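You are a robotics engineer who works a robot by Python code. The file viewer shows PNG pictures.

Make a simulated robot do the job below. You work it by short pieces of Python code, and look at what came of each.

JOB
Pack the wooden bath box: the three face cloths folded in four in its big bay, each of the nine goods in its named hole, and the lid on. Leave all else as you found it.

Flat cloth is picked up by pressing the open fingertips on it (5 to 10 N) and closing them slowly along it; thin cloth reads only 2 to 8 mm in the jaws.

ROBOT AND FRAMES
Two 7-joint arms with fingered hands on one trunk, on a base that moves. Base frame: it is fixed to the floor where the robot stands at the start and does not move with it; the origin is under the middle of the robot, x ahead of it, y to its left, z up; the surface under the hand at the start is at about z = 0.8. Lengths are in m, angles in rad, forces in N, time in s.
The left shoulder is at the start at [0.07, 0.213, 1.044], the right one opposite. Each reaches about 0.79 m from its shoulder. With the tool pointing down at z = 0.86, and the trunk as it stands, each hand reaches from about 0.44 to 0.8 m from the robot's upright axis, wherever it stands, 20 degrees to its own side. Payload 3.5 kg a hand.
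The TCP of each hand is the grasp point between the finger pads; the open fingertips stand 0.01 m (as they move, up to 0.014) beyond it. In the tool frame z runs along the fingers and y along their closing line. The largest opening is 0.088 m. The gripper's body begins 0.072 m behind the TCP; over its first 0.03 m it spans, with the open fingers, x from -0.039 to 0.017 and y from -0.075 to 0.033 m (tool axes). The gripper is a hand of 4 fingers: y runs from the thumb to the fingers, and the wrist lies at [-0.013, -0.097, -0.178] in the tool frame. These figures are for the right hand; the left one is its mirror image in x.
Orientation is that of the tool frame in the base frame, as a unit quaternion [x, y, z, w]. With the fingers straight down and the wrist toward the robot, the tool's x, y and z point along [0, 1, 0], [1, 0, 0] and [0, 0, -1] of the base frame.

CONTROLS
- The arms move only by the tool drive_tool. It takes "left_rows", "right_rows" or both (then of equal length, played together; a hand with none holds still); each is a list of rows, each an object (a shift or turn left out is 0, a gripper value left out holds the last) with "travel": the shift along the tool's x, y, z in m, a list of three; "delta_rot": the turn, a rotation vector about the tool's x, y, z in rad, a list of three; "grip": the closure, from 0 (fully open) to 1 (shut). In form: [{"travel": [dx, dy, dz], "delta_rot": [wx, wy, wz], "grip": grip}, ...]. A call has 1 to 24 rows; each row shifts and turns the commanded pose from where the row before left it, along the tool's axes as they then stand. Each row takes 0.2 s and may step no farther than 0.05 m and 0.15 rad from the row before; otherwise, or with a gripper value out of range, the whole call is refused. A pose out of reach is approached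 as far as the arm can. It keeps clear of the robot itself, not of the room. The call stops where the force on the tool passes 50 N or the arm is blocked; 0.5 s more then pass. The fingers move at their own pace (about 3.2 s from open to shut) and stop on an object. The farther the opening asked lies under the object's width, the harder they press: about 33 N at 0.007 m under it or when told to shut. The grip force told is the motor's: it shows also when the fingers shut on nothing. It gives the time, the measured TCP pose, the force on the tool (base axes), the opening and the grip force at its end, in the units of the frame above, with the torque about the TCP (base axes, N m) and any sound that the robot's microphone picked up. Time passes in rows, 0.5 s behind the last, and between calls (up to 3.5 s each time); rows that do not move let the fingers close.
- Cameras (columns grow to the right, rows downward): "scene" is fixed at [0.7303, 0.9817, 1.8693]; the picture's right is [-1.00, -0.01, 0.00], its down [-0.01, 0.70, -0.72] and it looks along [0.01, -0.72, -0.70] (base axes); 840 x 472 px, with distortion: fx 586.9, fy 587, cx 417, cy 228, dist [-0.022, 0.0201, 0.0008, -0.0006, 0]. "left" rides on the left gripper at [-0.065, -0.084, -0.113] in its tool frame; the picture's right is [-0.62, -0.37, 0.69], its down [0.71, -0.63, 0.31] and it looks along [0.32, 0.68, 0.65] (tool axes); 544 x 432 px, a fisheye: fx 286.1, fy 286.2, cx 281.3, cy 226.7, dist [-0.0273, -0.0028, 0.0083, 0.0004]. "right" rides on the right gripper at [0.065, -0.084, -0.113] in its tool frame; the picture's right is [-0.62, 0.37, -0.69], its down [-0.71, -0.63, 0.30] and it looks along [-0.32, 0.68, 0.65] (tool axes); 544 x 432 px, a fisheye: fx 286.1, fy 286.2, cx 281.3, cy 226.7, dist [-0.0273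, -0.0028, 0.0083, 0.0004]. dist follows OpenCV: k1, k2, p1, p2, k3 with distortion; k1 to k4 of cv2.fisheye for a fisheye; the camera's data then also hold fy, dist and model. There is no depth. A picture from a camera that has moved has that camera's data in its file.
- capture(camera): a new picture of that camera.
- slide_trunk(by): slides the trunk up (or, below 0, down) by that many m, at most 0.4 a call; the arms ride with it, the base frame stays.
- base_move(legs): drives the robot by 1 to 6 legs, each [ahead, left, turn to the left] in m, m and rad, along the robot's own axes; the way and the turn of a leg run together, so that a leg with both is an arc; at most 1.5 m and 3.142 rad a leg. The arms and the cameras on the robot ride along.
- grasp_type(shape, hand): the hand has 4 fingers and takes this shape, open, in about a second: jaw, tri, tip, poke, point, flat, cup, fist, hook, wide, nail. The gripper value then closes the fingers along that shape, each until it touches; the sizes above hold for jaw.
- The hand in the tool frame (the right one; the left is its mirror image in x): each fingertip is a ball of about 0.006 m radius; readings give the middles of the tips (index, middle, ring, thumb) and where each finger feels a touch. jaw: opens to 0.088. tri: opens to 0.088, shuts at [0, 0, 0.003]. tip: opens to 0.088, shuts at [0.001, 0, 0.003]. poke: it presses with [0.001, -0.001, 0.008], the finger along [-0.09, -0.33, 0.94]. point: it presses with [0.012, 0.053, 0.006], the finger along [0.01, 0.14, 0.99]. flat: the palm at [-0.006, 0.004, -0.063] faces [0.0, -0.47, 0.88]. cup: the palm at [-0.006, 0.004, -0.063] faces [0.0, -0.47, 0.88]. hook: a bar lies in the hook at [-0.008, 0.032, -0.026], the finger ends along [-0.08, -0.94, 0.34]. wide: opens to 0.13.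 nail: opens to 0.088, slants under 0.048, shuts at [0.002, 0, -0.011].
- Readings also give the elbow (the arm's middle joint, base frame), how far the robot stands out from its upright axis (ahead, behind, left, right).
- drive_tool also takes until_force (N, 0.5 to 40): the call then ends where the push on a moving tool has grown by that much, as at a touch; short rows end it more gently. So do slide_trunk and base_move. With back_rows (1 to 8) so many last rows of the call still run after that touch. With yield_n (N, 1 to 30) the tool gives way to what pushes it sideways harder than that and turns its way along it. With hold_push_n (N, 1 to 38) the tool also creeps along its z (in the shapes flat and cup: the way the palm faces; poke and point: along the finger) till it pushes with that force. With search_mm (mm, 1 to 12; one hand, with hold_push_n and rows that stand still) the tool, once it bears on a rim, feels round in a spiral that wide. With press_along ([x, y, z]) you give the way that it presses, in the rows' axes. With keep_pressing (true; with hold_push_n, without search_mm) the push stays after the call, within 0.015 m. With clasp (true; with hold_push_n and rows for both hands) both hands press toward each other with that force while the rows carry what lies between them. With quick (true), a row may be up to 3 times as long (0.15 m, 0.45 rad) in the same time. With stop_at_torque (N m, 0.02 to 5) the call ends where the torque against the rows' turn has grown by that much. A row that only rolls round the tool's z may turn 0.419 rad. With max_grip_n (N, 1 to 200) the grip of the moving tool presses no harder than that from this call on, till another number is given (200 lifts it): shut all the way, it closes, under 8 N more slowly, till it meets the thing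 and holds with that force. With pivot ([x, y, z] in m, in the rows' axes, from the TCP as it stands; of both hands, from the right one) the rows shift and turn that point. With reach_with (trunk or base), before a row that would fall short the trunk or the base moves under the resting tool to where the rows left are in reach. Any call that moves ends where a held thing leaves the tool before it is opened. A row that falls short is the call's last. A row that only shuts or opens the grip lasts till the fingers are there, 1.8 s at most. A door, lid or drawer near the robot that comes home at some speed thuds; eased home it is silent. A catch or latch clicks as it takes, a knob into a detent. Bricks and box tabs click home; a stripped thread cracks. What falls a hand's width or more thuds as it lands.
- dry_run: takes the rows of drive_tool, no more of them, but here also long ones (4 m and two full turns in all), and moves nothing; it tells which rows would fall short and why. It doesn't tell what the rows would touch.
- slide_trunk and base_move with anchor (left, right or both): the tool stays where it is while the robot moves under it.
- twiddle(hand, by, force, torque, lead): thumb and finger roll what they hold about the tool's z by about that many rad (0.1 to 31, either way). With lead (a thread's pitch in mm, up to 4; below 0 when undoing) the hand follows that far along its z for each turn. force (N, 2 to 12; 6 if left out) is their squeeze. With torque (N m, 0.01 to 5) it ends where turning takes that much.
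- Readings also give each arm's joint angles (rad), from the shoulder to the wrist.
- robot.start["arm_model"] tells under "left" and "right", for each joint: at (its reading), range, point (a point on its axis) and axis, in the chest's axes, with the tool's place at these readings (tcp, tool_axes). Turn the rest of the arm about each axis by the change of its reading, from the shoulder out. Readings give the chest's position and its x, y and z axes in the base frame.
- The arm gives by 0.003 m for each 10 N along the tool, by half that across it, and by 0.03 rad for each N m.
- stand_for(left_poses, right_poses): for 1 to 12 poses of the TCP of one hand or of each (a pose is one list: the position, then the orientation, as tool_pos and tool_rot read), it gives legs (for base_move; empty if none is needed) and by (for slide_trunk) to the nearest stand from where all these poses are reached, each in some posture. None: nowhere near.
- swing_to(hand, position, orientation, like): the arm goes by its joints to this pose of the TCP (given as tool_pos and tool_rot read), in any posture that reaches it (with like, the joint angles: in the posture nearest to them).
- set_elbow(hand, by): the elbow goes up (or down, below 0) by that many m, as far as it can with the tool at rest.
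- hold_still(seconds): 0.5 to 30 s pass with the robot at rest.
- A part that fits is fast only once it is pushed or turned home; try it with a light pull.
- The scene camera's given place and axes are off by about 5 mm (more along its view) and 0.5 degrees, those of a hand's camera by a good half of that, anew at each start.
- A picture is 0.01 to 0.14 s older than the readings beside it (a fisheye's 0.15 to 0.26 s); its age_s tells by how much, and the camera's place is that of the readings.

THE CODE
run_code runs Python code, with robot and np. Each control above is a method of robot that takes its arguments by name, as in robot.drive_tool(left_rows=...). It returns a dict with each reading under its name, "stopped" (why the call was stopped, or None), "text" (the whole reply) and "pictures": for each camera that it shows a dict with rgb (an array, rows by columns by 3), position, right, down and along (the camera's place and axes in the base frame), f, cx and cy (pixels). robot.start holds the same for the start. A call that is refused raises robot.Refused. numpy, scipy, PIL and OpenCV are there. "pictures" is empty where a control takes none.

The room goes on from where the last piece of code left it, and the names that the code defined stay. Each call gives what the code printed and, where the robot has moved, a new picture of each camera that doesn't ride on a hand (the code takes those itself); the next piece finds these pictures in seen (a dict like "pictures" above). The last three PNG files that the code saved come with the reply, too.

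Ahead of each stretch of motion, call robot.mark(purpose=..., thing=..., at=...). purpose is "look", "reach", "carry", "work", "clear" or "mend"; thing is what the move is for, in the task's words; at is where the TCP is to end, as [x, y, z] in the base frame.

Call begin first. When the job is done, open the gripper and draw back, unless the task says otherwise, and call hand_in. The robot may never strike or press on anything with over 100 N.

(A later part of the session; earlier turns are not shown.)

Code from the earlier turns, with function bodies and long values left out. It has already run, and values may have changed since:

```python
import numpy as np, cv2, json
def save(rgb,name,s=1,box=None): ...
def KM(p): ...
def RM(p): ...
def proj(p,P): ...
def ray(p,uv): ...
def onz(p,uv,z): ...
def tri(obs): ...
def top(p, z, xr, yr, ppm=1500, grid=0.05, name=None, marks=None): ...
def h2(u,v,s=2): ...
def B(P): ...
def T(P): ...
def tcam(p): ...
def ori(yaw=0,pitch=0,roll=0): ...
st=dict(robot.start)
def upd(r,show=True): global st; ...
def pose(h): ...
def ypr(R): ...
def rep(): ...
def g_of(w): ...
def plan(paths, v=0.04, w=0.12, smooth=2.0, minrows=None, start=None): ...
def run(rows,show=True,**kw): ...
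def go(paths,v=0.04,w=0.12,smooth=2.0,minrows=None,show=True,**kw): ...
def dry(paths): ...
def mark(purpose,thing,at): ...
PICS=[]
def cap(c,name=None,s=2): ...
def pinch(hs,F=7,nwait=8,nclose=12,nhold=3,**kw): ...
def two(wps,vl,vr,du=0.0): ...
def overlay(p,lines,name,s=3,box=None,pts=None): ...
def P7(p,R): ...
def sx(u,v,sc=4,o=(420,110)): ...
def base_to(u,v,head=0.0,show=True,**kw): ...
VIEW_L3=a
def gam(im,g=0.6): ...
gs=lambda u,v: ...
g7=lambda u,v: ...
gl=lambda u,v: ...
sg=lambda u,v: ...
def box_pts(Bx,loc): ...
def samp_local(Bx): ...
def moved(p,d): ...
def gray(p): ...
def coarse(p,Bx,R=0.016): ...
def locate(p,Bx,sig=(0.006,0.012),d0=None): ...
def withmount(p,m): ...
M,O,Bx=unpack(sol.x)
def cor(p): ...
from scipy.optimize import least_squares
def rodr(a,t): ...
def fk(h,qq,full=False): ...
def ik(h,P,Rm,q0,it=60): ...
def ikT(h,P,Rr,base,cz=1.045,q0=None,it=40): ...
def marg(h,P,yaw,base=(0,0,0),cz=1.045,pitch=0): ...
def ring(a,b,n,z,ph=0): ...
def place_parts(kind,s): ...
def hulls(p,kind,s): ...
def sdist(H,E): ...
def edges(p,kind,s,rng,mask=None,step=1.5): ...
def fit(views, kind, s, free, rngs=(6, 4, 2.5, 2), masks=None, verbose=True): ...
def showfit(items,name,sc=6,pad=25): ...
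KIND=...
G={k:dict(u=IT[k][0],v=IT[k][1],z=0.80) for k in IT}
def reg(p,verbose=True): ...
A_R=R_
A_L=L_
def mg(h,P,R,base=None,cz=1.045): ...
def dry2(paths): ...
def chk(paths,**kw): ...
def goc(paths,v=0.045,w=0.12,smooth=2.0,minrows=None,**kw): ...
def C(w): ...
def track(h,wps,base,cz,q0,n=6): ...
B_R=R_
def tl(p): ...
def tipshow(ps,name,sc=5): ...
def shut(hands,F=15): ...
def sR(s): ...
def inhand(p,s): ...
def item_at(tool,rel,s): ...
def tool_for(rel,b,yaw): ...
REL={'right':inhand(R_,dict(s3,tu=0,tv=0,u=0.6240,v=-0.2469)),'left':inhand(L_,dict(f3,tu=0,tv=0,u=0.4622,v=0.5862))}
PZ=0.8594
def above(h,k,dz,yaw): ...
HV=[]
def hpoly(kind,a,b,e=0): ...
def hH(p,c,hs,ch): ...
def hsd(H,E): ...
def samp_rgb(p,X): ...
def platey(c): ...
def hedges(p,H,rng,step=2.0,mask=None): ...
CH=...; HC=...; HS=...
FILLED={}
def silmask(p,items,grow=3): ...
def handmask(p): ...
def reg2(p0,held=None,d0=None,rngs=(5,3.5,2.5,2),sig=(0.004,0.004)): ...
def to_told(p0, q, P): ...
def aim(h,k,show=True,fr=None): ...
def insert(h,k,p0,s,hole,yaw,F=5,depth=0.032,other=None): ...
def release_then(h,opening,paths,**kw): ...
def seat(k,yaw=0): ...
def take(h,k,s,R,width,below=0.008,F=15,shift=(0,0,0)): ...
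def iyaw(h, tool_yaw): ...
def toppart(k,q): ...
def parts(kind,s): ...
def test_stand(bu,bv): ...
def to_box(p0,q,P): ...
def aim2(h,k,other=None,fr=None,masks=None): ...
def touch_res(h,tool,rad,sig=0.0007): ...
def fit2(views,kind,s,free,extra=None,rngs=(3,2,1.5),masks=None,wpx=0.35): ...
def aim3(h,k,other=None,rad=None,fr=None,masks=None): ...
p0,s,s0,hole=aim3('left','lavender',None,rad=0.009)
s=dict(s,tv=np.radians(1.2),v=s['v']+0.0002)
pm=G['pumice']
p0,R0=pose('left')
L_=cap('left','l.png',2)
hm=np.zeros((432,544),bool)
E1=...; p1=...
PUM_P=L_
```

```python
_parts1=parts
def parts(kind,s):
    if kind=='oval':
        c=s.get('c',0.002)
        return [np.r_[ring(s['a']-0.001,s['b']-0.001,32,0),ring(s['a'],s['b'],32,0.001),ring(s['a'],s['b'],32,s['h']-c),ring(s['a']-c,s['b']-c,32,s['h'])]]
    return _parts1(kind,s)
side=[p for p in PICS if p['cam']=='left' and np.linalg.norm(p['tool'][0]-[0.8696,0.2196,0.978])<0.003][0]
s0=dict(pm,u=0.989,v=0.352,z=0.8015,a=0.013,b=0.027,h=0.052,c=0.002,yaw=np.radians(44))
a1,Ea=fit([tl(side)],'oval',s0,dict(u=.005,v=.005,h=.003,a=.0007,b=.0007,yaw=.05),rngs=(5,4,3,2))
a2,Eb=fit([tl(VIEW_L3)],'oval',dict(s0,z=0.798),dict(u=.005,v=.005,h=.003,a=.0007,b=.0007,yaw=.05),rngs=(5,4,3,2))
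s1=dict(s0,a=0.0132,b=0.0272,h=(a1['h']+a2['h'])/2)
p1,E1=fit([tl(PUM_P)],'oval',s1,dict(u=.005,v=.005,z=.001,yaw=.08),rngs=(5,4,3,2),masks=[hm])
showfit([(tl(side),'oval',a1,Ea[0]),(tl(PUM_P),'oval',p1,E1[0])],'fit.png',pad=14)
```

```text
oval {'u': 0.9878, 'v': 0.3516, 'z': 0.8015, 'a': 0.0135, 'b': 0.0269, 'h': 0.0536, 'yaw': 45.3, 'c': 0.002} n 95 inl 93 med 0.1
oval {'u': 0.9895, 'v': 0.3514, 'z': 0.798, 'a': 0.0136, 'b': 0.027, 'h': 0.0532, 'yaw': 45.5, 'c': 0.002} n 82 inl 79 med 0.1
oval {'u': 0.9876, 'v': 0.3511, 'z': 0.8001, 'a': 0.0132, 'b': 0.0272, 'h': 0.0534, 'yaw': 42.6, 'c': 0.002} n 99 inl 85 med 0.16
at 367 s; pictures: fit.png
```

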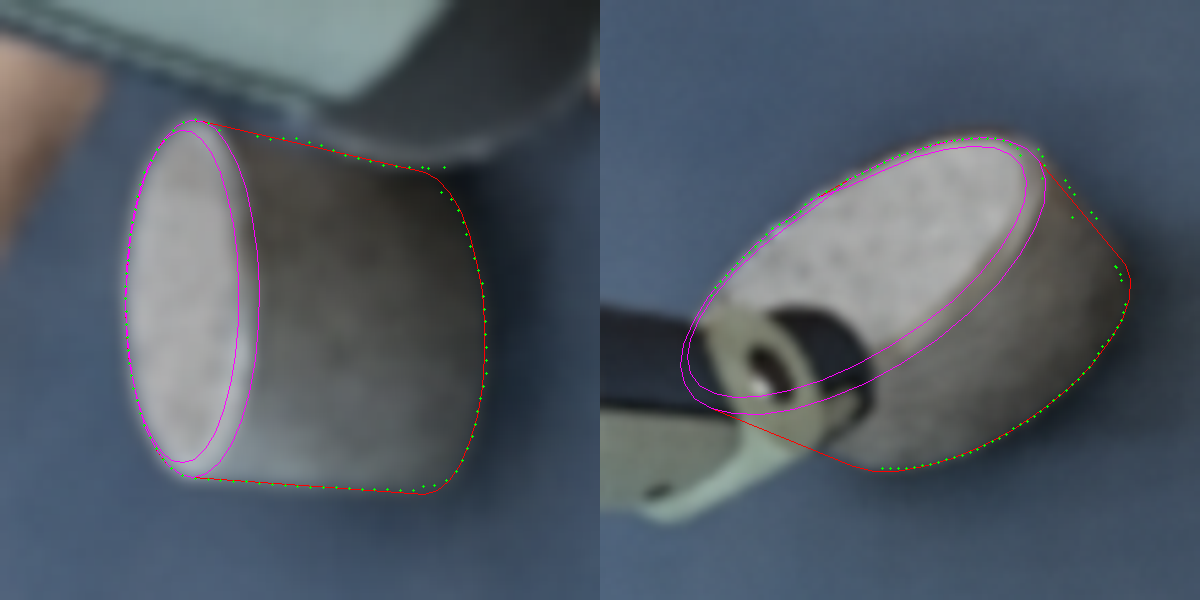

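```python
G['pumice']=dict(p1,u=0.9877,v=0.3513,z=0.8005,yaw=np.radians(44))
Rp=ori(44,0,-15)
r=take('left','pumice',G['pumice'],Rp,0.027,below=0.008,F=13,shift=-Rp.apply([0,0,0.003])*[1,1,0])
L_=cap('left')
def touch_oval(h,tool,sig=0.0007):
    P,R=tool; T=P+R.apply(np.array([t for t in st[h+'_touch'] if t is not None]))
    def f(s):
        loc=sR(s).inv().apply(T-[s['u'],s['v'],s['z']]); return (np.hypot(loc[:,0]/s['a'],loc[:,1]/s['b'])-1)*s['a']/sig
    return f
sp,Ep=fit2([tl(L_)],'oval',dict(G['pumice'],tu=0,tv=0),dict(u=.003,v=.003,z=.0015,tu=.015,tv=.015,yaw=.05),touch_oval('left',L_['tool']),rngs=(3,2,2))
showfit([(tl(L_),'oval',sp,Ep[0])],'fit.png',pad=25)
```

```text
rows 7
t=370.2 stopped=None base(uv)=[0.379  0.0634] head=-0.3 chestz=1.186
  left [0.9868 0.3512 0.845 ] [ 44.   -0.1 -14.8] F [0.  0.  0.1] open 0.0207 gf 13.0
  right [ 0.8306 -0.3195  0.9586] [14.9 -0.2  0.1] F [-0.5 -0.5 -0.3] open 0.04 gf 0.0
  | left_mean force: [-0.05, 0.14, 0.21] | left_touch: [[-0.0073, 0.0122, 0.0025], [0.0071, 0.0111, 0.0034], -, [-0.0002, -0.0142, 0.0018]] | right_mean force: [-0.65, -0.32, -0.29] | left joints allow a turn about the tool's z of: [2.269, -1.047]
oval {'u': 0.9877, 'v': 0.3505, 'z': 0.8013, 'a': 0.0132, 'b': 0.0272, 'h': 0.0534, 'yaw': 43.5, 'c': 0.002, 'tu': -1.3, 'tv': -0.7} n 153 inl 134 med 0.26 extra [ 0.5 -1.3  0.2]
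at 370 s; pictures: scene, fit.png
```

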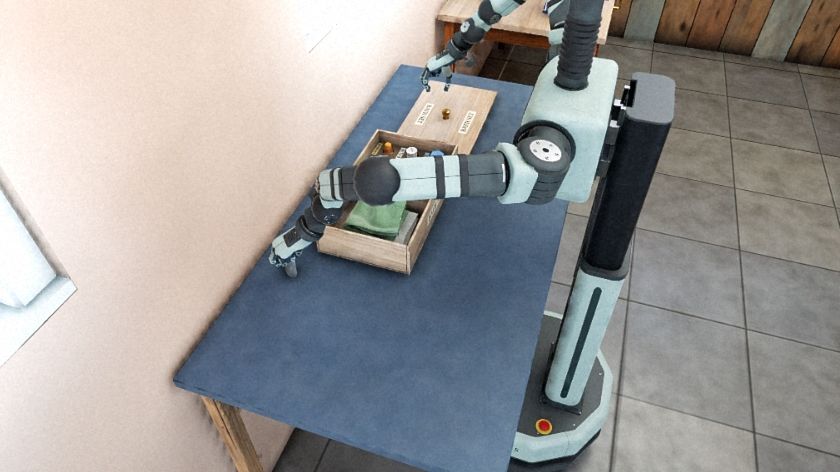

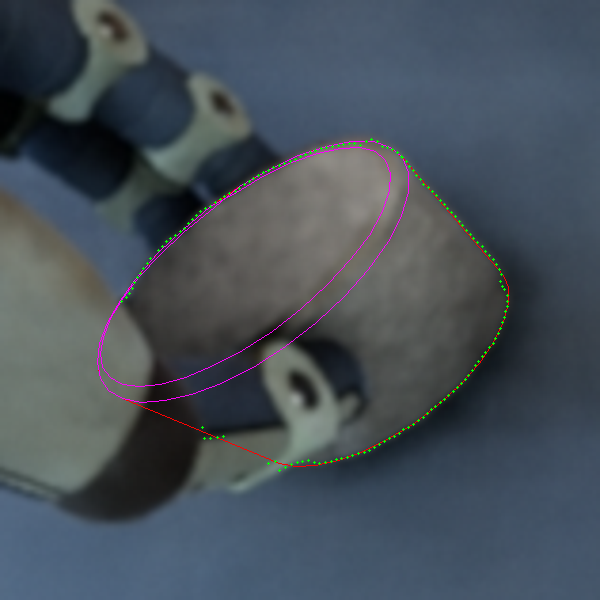

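```python
G['pumice']=sp; REL['left']=inhand(L_,dict(sp,tu=sp['tu']/2,tv=sp['tv']/2))
pL,RL=above('left','pumice',0.013,-0.2); print(pL,ypr(RL))
p0,R0=pose('left')
mark('carry','pumice',pL)
goc({'left':[(p0+[0,0,0.075],None,1.0),((0.955,0.30,0.968),ori(35,0,-15),None),((0.775,-0.005,0.964),RL,None),(pL+[0,0,0.025],RL,None),(pL,RL,None)]},v=[0.035,0.045,0.045,0.03,0.02],smooth=1.5)
def aim4(h,k,exf,other=None):
    p0=cap(h); kind=KIND[k]; s0=item_at(p0['tool'],REL[h],G[k])
    q,d,E=reg2(p0,(kind,s0)); hole=to_told(p0,q,[*HC[k],PZ])
    bb=to_box(p0,q,[s0['u'],s0['v'],s0['z']]); sb=dict(s0,u=bb[0],v=bb[1],z=bb[2]); views=[q]
    if other:
        po=cap(other); q2,d2,E2=reg2(po,None); views.append(q2)
    P,R=p0['tool']
    sb,Es=fit2(views,kind,sb,dict(u=.0015,v=.0015,z=.0012,tu=.02,tv=.02,yaw=.04),exf(h,(to_box(p0,q,P),R)))
    ft=to_told(p0,q,[sb['u'],sb['v'],sb['z']]); s=dict(sb,u=ft[0],v=ft[1],z=ft[2])
    print('item moved in hand',np.round((ft-[s0['u'],s0['v'],s0['z']])*1000,1),'hole-foot mm',np.round((hole-ft)*1000,1))
    showfit([(v_,kind,sb,E_) for v_,E_ in zip(views,Es)],'fit.png',pad=30)
    return p0,s,s0,hole
p0,s,s0,hole=aim4('left','pumice',touch_oval)
save(p0['rgb'],'l.png',2); R_=cap('right','r.png',2)
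```

```text
[ 0.7614 -0.0323  0.9136] [  0.3  -0.8 -14.6]
rows 16
t=374.4 stopped=None base(uv)=[0.379  0.0634] head=-0.3 chestz=1.186
  left [ 0.761  -0.0319  0.913 ] [  0.4  -0.7 -14.9] F [-0.3  0.2 -0.4] open 0.02 gf 12.9
  right [ 0.8305 -0.32    0.9585] [14.9 -0.2  0.1] F [-0.5 -0.4 -0.1] open 0.04 gf 0.1
  | left_touch: [[-0.0071, 0.0126, 0.002], [0.0073, 0.0113, 0.0029], -, [-0.0006, -0.0143, 0.0021]] | left joints allow a turn about the tool's z of: [3.316, -0.698]
reg2 [ 0.8 -0.8 -2.4] [ 0.03 -0.79 -0.28] labels 47 holes {'pumice': 47} inl 85 of 94 med 0.18
oval {'u': 0.7641, 'v': -0.0332, 'z': 0.8702, 'a': 0.0132, 'b': 0.0272, 'h': 0.0534, 'yaw': 0.5, 'c': 0.002, 'tu': -0.7, 'tv': 1.5} n 150 inl 143 med 0.19 extra [ 0.8 -1.   0.5]
item moved in hand [-0.7 -0.9 -0.4] hole-foot mm [ -2.6   1.8 -10.8]
at 374 s; pictures: scene, fit.png, l.png, r.png
```

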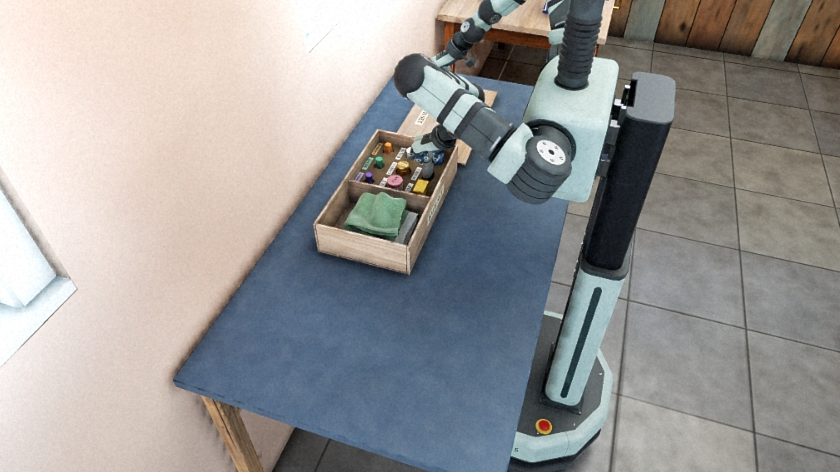

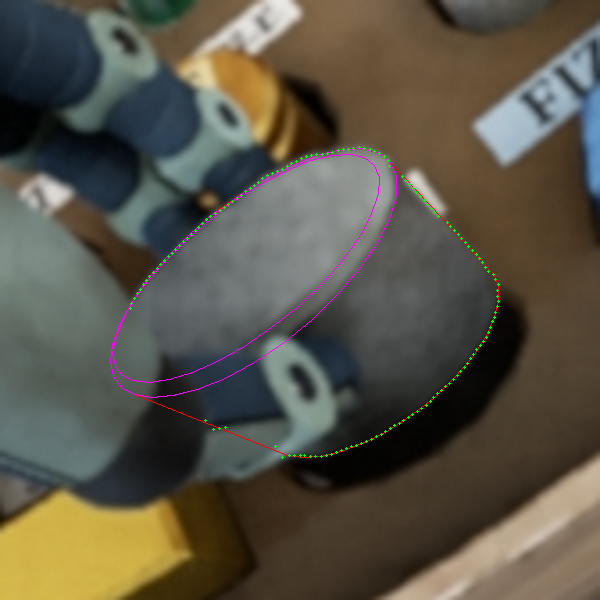

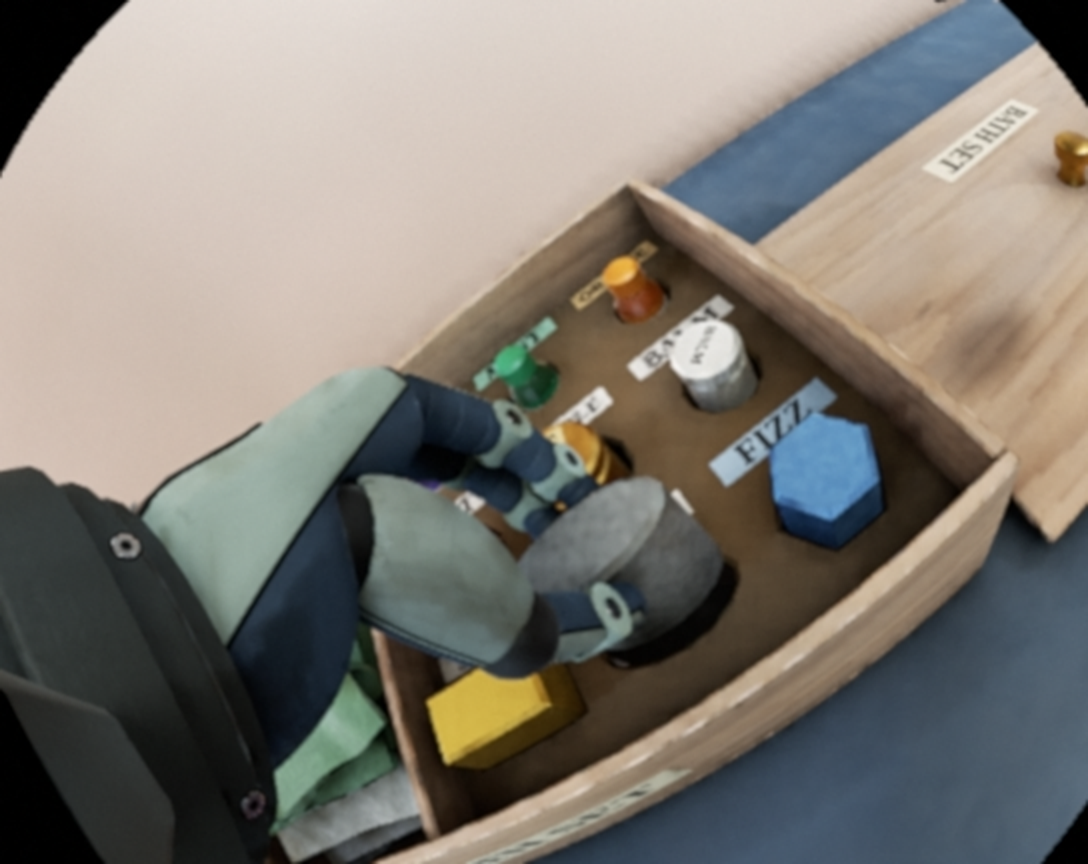

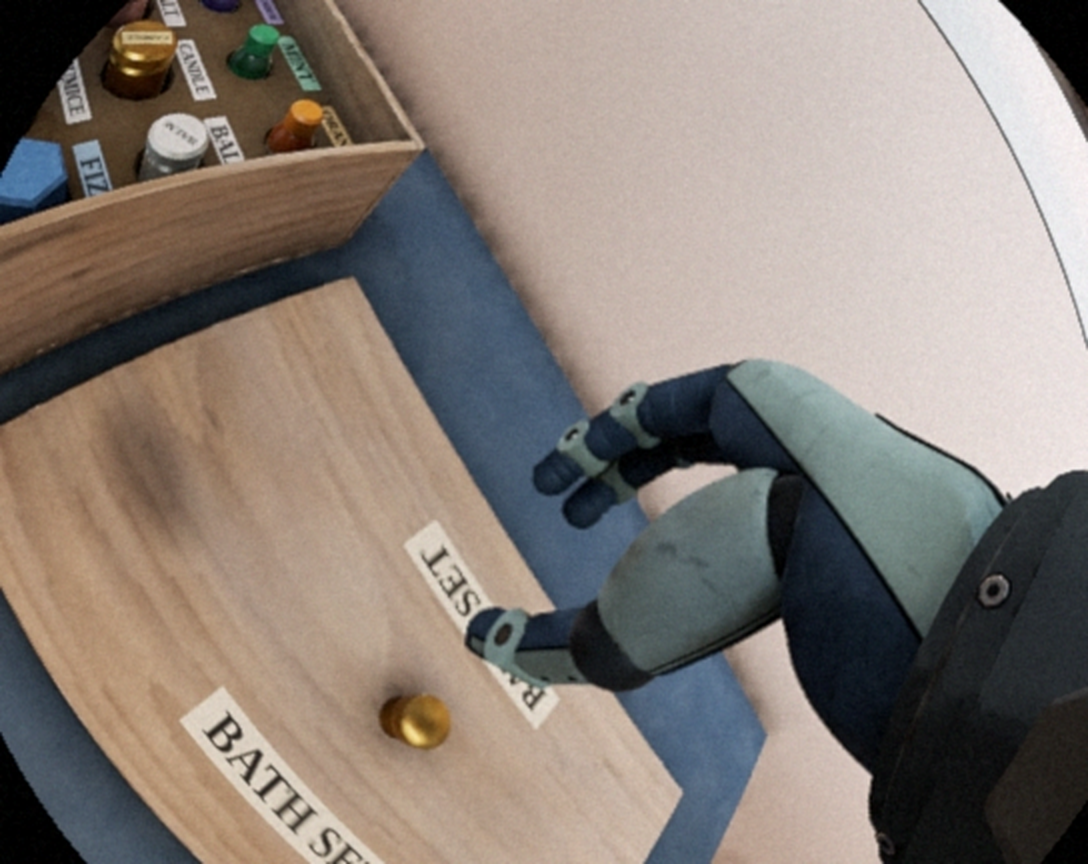

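```python
ft=np.array([s['u'],s['v'],s['z']])
sav=dict(HS); FILLED['pumice']=dict(G['pumice'],u=HC['pumice'][0],v=HC['pumice'][1],z=PZ-0.03,tu=0,tv=0,yaw=0,h=0.031)
qa,da,Ea=reg2(p0,('oval',s),sig=(0.003,0.003)); print('labels only',np.round((to_told(p0,qa,[*HC['pumice'],PZ])-ft)*1000,1))
del FILLED['pumice']
CHs=list(CH); HS['pumice']=('o',sav['pumice'][1]+0.0014,sav['pumice'][2]+0.0014); CH=[0.0001,0.0001]
qb,db,Eb=reg2(p0,('oval',s),sig=(0.003,0.003)); print('outer edge',np.round((to_told(p0,qb,[*HC['pumice'],PZ])-ft)*1000,1))
HS=sav; CH=CHs
def cl(P): return np.r_[P,P[:1]]
c=np.array([*HC['pumice'],PZ])
overlay(dict(qb,rgb=gam(gam(p0['rgb']))),[(cl(hpoly(*HS['pumice'],0.0014))+c,(255,0,0)),(cl(hpoly(*HS['pumice']))+c-[0,0,0.0025],(0,255,255))],'ov.png',6,(280,180,440,350))
```

```text
reg2 [ 0.7 -0.4  0.6] [ 0.01 -0.36 -0.33] labels 47 holes {} inl 46 of 47 med 0.14
labels only [ -1.1   1.5 -13.2]
reg2 [ 0.5 -1.2 -0.9] [ 0.04 -0.61 -0.17] labels 47 holes {'pumice': 50} inl 94 of 97 med 0.15
outer edge [ -1.7   2.  -12. ]
at 374 s; pictures: ov.png
```

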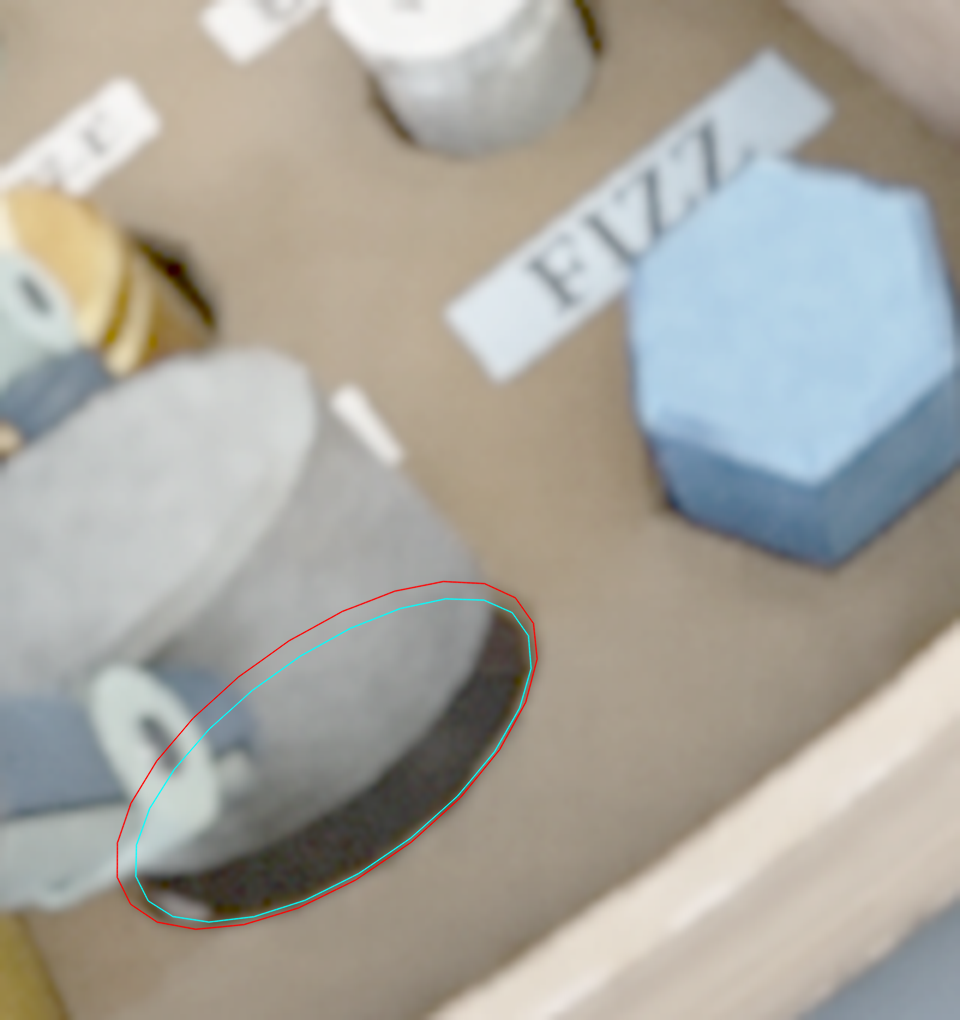

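```python
hole=ft+[-0.0014,0.0017,-0.0125]
s=dict(s,tu=s['tu']*0.7,tv=s['tv']*0.7)
r=insert('left','pumice',p0,s,hole,0.0,F=4,depth=0.031)
L_=cap('left','l.png',2)
```

```text
rows 10
t=376.7 stopped=None base(uv)=[0.379  0.0634] head=-0.3 chestz=1.186
  left [ 0.7606 -0.0309  0.8707] [ -0.2  -1.  -13.9] F [ 0.1 -0.3  2.4] open 0.0196 gf 13.2
  right [ 0.8305 -0.3201  0.9586] [14.9 -0.2  0.1] F [-0.4 -0.2 -0.2] open 0.04 gf 0.1
  | left_touch: [[-0.0074, 0.0126, 0.0025], [0.0071, 0.0104, 0.0033], -, [-0.0012, -0.0149, 0.0019]] | left joints allow a turn about the tool's z of: [3.142, -0.698]
foot below plate mm 29.8 side [0.7 0.1]
at 377 s; pictures: scene, l.png
```

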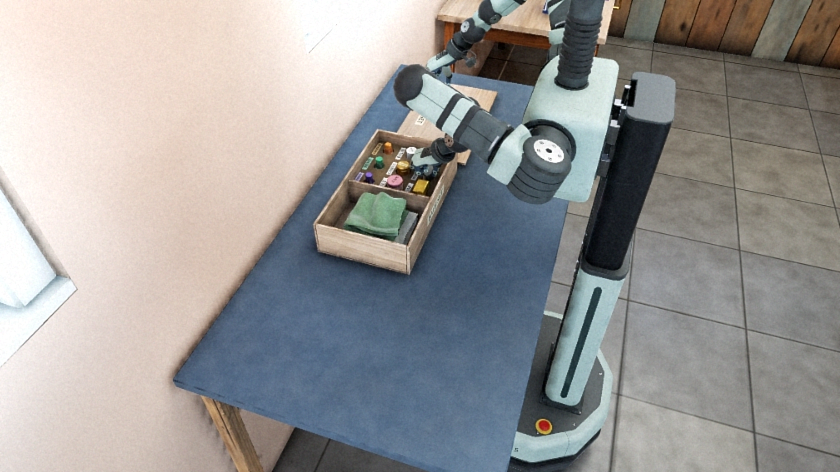

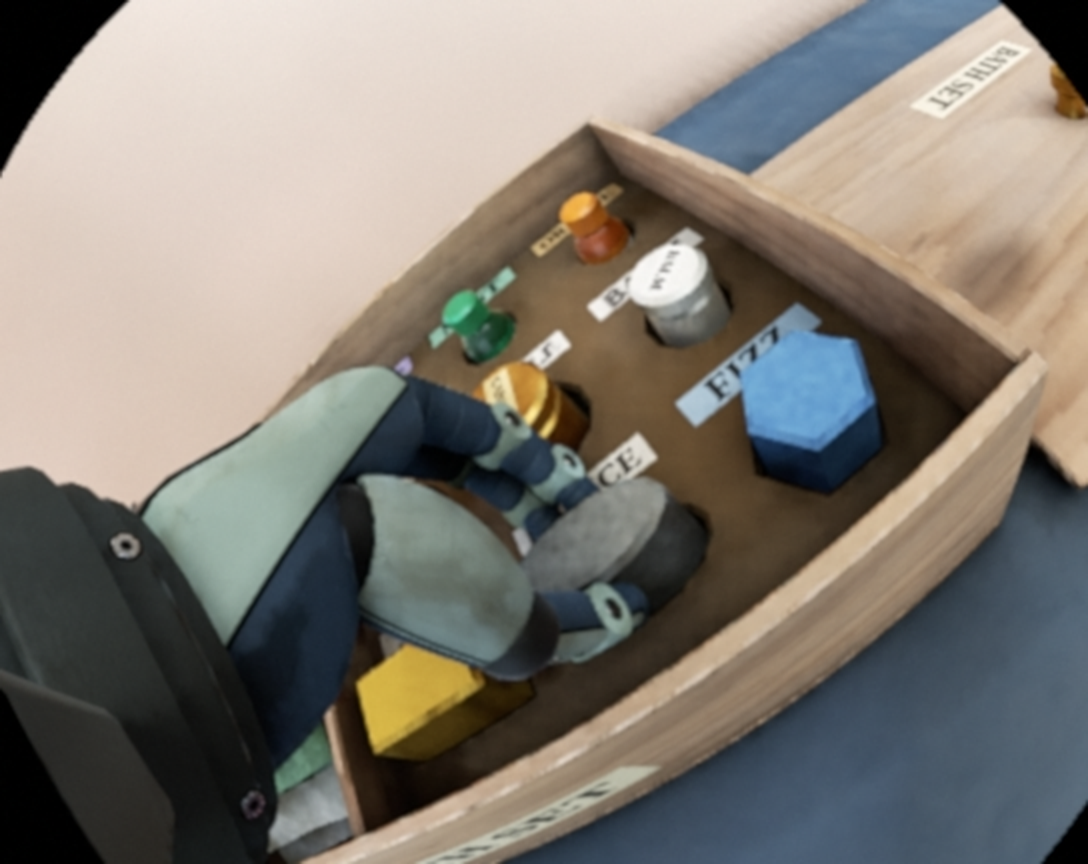

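```python
seat('pumice'); FILL_ALL=dict(FILLED)
def rect(c,a,b,z,yaw,n=30):
    t=np.linspace(-1,1,n); P=np.r_[np.c_[a+0*t,b*t],np.c_[-a*t,b+0*t],np.c_[-a+0*t,-b*t],np.c_[a*t,-b+0*t]]
    R2=np.array([[np.cos(yaw),-np.sin(yaw)],[np.sin(yaw),np.cos(yaw)]]); return np.c_[P@R2.T+c[:2],np.full(len(P),z)]
RB=dict(c=np.array([0.8338,0.0625]),a=0.124,b=0.2105,z=0.895,t=0.008)
vs=[]
for p in (A_R,A_L,PICS[116],PICS[88]):
    q,d,n,rms=reg(p); vs.append(q)
def rimlines(RB): return [(rect(RB['c'],RB['a'],RB['b'],RB['z'],Bx['yaw']),(255,0,0)),(rect(RB['c'],RB['a']-RB['t'],RB['b']-RB['t'],RB['z'],Bx['yaw']),(0,255,255)),(rect(RB['c'],RB['a'],RB['b'],0.802,Bx['yaw']),(0,255,0))]
overlay(vs[0],rimlines(RB),'o1.png',4,(0,0,300,250))
overlay(vs[1],rimlines(RB),'o2.png',3,(160,20,430,410))
overlay(vs[2],rimlines(RB),'o3.png',3,(200,0,520,432))
```

```text
reg right [-0.5  1.8  1.4] [-0.05  0.01  0.1 ] 180 0.19
reg left [ 0.  -0.9 -3. ] [-0.   -0.27 -0.05] 171 0.19
reg left [-0.8 -0.4 -0.8] [ 0.   -0.07 -0.18] 170 0.16
reg right [0.  0.6 1.2] [0.03 0.06 0.16] 174 0.17
at 377 s; pictures: o1.png, o2.png, o3.png
```

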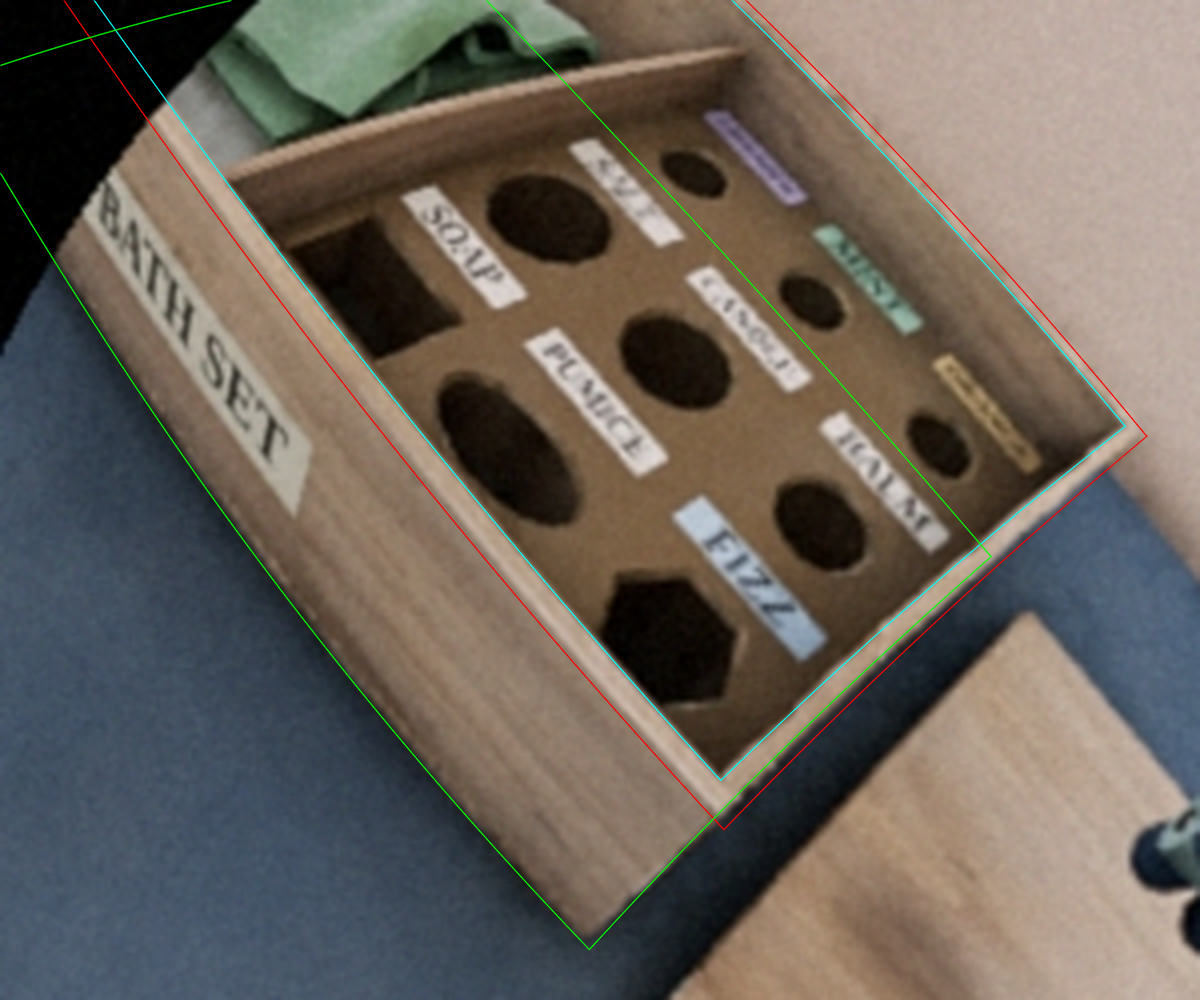

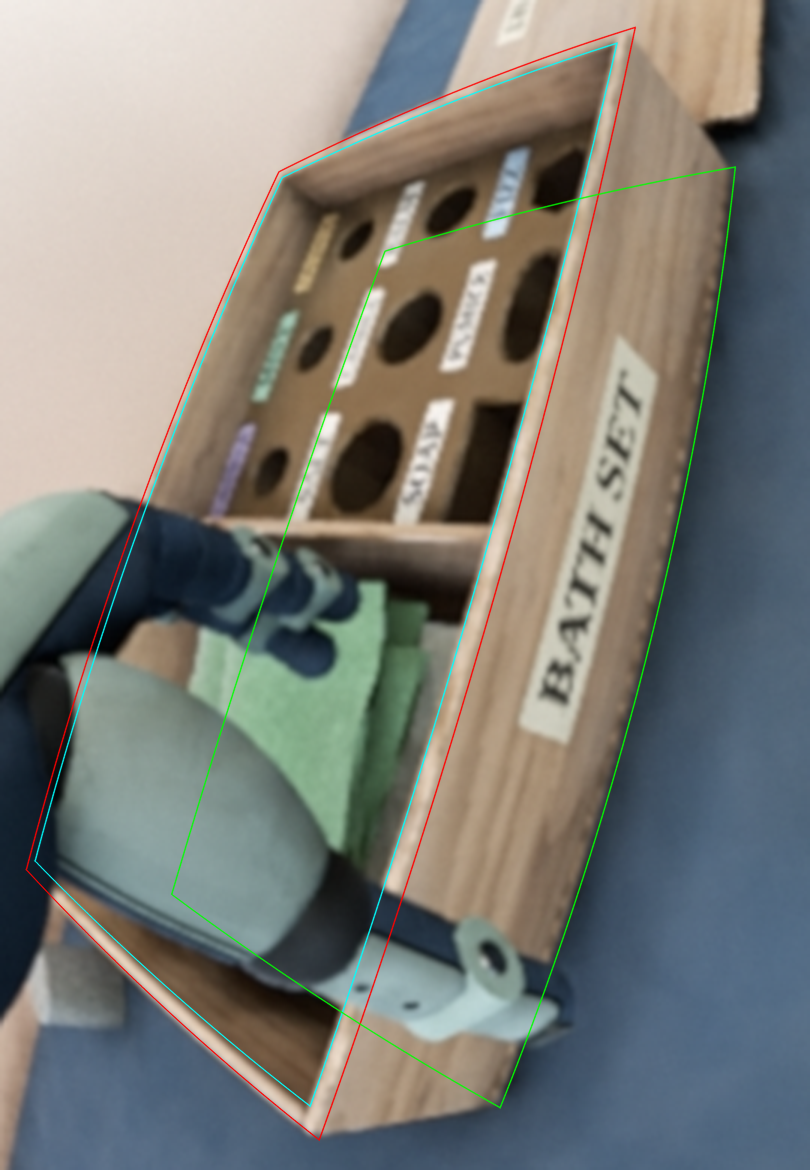

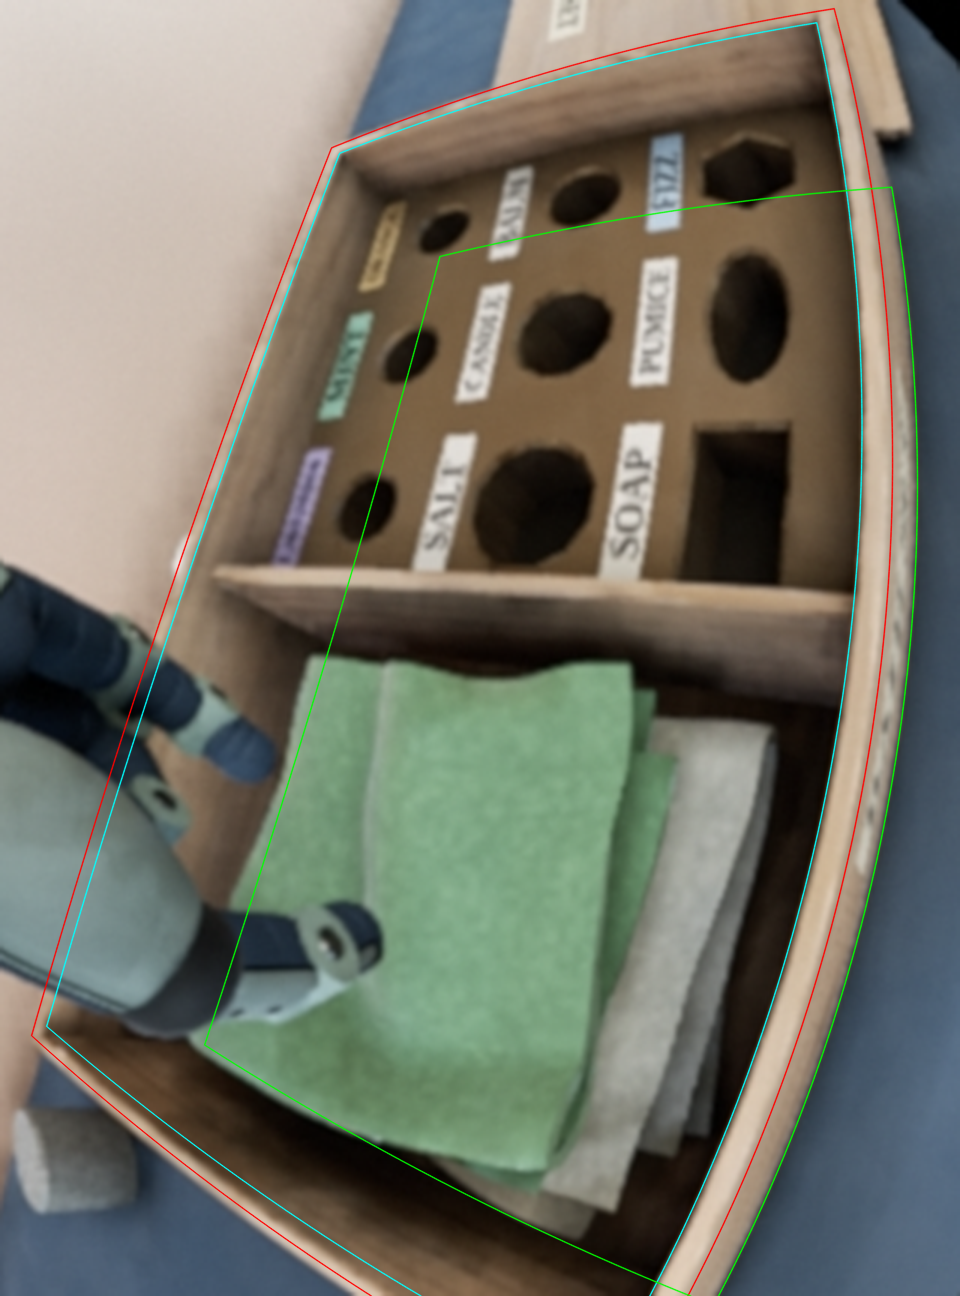

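```python
def rect_s(c,a,b,z,yaw,n=24,e=0.93):
    t=np.linspace(-e,e,n); P=np.r_[np.c_[a+0*t,b*t],np.c_[-a*t,b+0*t],np.c_[-a+0*t,-b*t],np.c_[a*t,-b+0*t]]
    N=np.repeat(np.array([(1,0),(0,1),(-1,0),(0,-1)],float),n,0)
    R2=np.array([[np.cos(yaw),-np.sin(yaw)],[np.sin(yaw),np.cos(yaw)]]); return np.c_[P@R2.T+c[:2],np.full(len(P),z)],np.c_[N@R2.T,np.zeros(len(N))]
def find(p,P,N,rng,mode):
    uv=np.asarray(proj(p,P)); Tg=np.cross([0,0,1.],N); tg=np.asarray(proj(p,P+0.001*Tg))-uv; no=np.asarray(proj(p,P+0.001*N))-uv
    n=np.c_[tg[:,1],-tg[:,0]]; n/=np.linalg.norm(n,axis=1)[:,None]; n*=np.sign((n*no).sum(1))[:,None]; tg/=np.linalg.norm(tg,axis=1)[:,None]
    ts=np.arange(-rng-1,rng+1.01,0.25); c=sum(samp_rgb(p,uv[:,None]+ts[None,:,None]*n[:,None]+o*tg[:,None]) for o in(-1.5,0,1.5))/3
    g=c[...,0]-c[...,2]*0.5 if mode=='blue' else c.mean(-1)
    d=(g[:,4:]-g[:,:-4])*(-1 if mode in('blue','fall') else 1); tc=ts[2:-2]; j=d.argmax(1); ar=np.arange(len(j))
    w=np.clip(d-0.6*d.max(1)[:,None],0,None)*(abs(tc[None]-tc[j][:,None])<1.6); off=(w*tc).sum(1)/(w.sum(1)+1e-9); E=uv+off[:,None]*n
    ci=samp_rgb(p,E-1.5*n); co=samp_rgb(p,E+3*n); co1=samp_rgb(p,E+1.5*n)
    ok=(j>1)&(j<len(tc)-2)&(d[ar,j]>6)&(uv[:,0]>5)&(uv[:,0]<538)&(uv[:,1]>5)&(uv[:,1]<426)&(np.hypot(uv[:,0]-272,uv[:,1]-216)<292)&((P-p['position'])@p['along']>0.02)
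    wood=lambda c:(c[:,0]>c[:,1]*1.05)&(c[:,0]>c[:,2]*1.12)
    if mode=='blue': ok&=wood(ci)&(co[:,2]>co[:,0]*1.12)&(ci[:,0]>90)
    if mode=='rise': ok&=wood(co1)&(co1[:,0]>110)&wood(samp_rgb(p,E-3*n))
    if mode=='fall': ok&=wood(ci)&(ci[:,0]>100)
    return ok,E,n
def linefit(views,model,s,free,rngs=(3,2,1.5),keep=None):
    s=dict(s); s0=dict(s); ks=list(free); sg=np.array([free[k] for k in ks])
    for rng in rngs:
        ob=[]
        for vi,p in enumerate(views):
            for mi,(P,N,mode,sel) in enumerate(model(s,p)):
                ok,E,n=find(p,P,N,rng,mode); ok&=sel
                if keep is not None: ok&=keep(vi,mi,P,E)
                ob.append((vi,mi,ok,E[ok],n[ok]))
        def res(x,raw=False):
            t=dict(s); t.update({k:s0[k]+x[i]*sg[i] for i,k in enumerate(ks)}); Ms=[model(t,p) for p in views]
            e=np.concatenate([((np.asarray(proj(views[vi],Ms[vi][mi][0]))[ok]-E)*n).sum(1) for vi,mi,ok,E,n in ob])
            if raw: return e
            fs=max(0.6,rng/4); return np.r_[np.sign(e)*fs*np.sqrt(np.log1p((e/fs)**2)),x]
        r=least_squares(res,np.array([(s[k]-s0[k]) for k in ks])/sg,max_nfev=20); s.update({k:s0[k]+r.x[i]*sg[i] for i,k in enumerate(ks)})
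    e=res(r.x,True); print({k:round(float(np.degrees(v)),2) if k in('yaw','tu','tv') else round(float(v),4) for k,v in s.items()},'n',len(e),'inl',(abs(e)<0.8).sum(),'med',np.round(np.median(abs(e)),2))
    return s,ob
def rim_model(s,p):
    c=np.array([s['u'],s['v']]); Po,No=rect_s(c,s['a'],s['b'],s['z'],s['yaw']); Pi,Ni=rect_s(c,s['a']-s['t'],s['b']-s['t'],s['z'],s['yaw'])
    return [(Po,No,'blue',((p['position']-Po)*No).sum(1)<0),(Pi,Ni,'rise',np.ones(len(Pi),bool))]
RIM=dict(u=0.8338,v=0.0625,a=0.1235,b=0.2095,z=0.894,t=0.007,yaw=Bx['yaw'])
allv=HV+[vs[0],vs[1]]
RIM,ob=linefit(allv,rim_model,RIM,dict(u=.003,v=.003,a=.003,b=.003,z=.003,t=.002,yaw=.005))
print([(vi,mi,[int(ok[i*24:(i+1)*24].sum()) for i in range(4)]) for vi,mi,ok,E,n in ob])
LV=[vs[0],reg(B_R)[0],vs[3],reg(PICS[22])[0]]
top(vs[0],0.818,(0.66,0.98),(-0.66,-0.14),ppm=2500,grid=0.02,name='lid1.png')
top(vs[3],0.818,(0.66,0.98),(-0.66,-0.14),ppm=2500,grid=0.02,name='lid2.png')
```

```text
{'u': 0.8329, 'v': 0.0644, 'a': 0.1223, 'b': 0.2102, 'z': 0.896, 't': 0.0066, 'yaw': -0.16} n 601 inl 532 med 0.24
[(0, 0, [0, 0, 0, 24]), (0, 1, [15, 0, 7, 24]), (1, 0, [16, 6, 5, 5]), (1, 1, [20, 7, 7, 5]), (2, 0, [14, 0, 3, 24]), (2, 1, [15, 0, 4, 24]), (3, 0, [1, 0, 14, 7]), (3, 1, [10, 0, 11, 19]), (4, 0, [0, 13, 0, 8]), (4, 1, [16, 13, 22, 21]), (5, 0, [0, 0, 0, 18]), (5, 1, [4, 0, 7, 24]), (6, 0, [0, 0, 0, 21]), (6, 1, [13, 0, 12, 24]), (7, 0, [0, 15, 0, 8]), (7, 1, [13, 21, 17, 24])]
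reg right [-1.4  3.1  0.9] [0.01 0.08 0.23] 150 0.17
reg right [0.5 0.1 1.2] [-0.03  0.13 -0.09] 179 0.18
at 377 s; pictures: lid1.png, lid2.png
```

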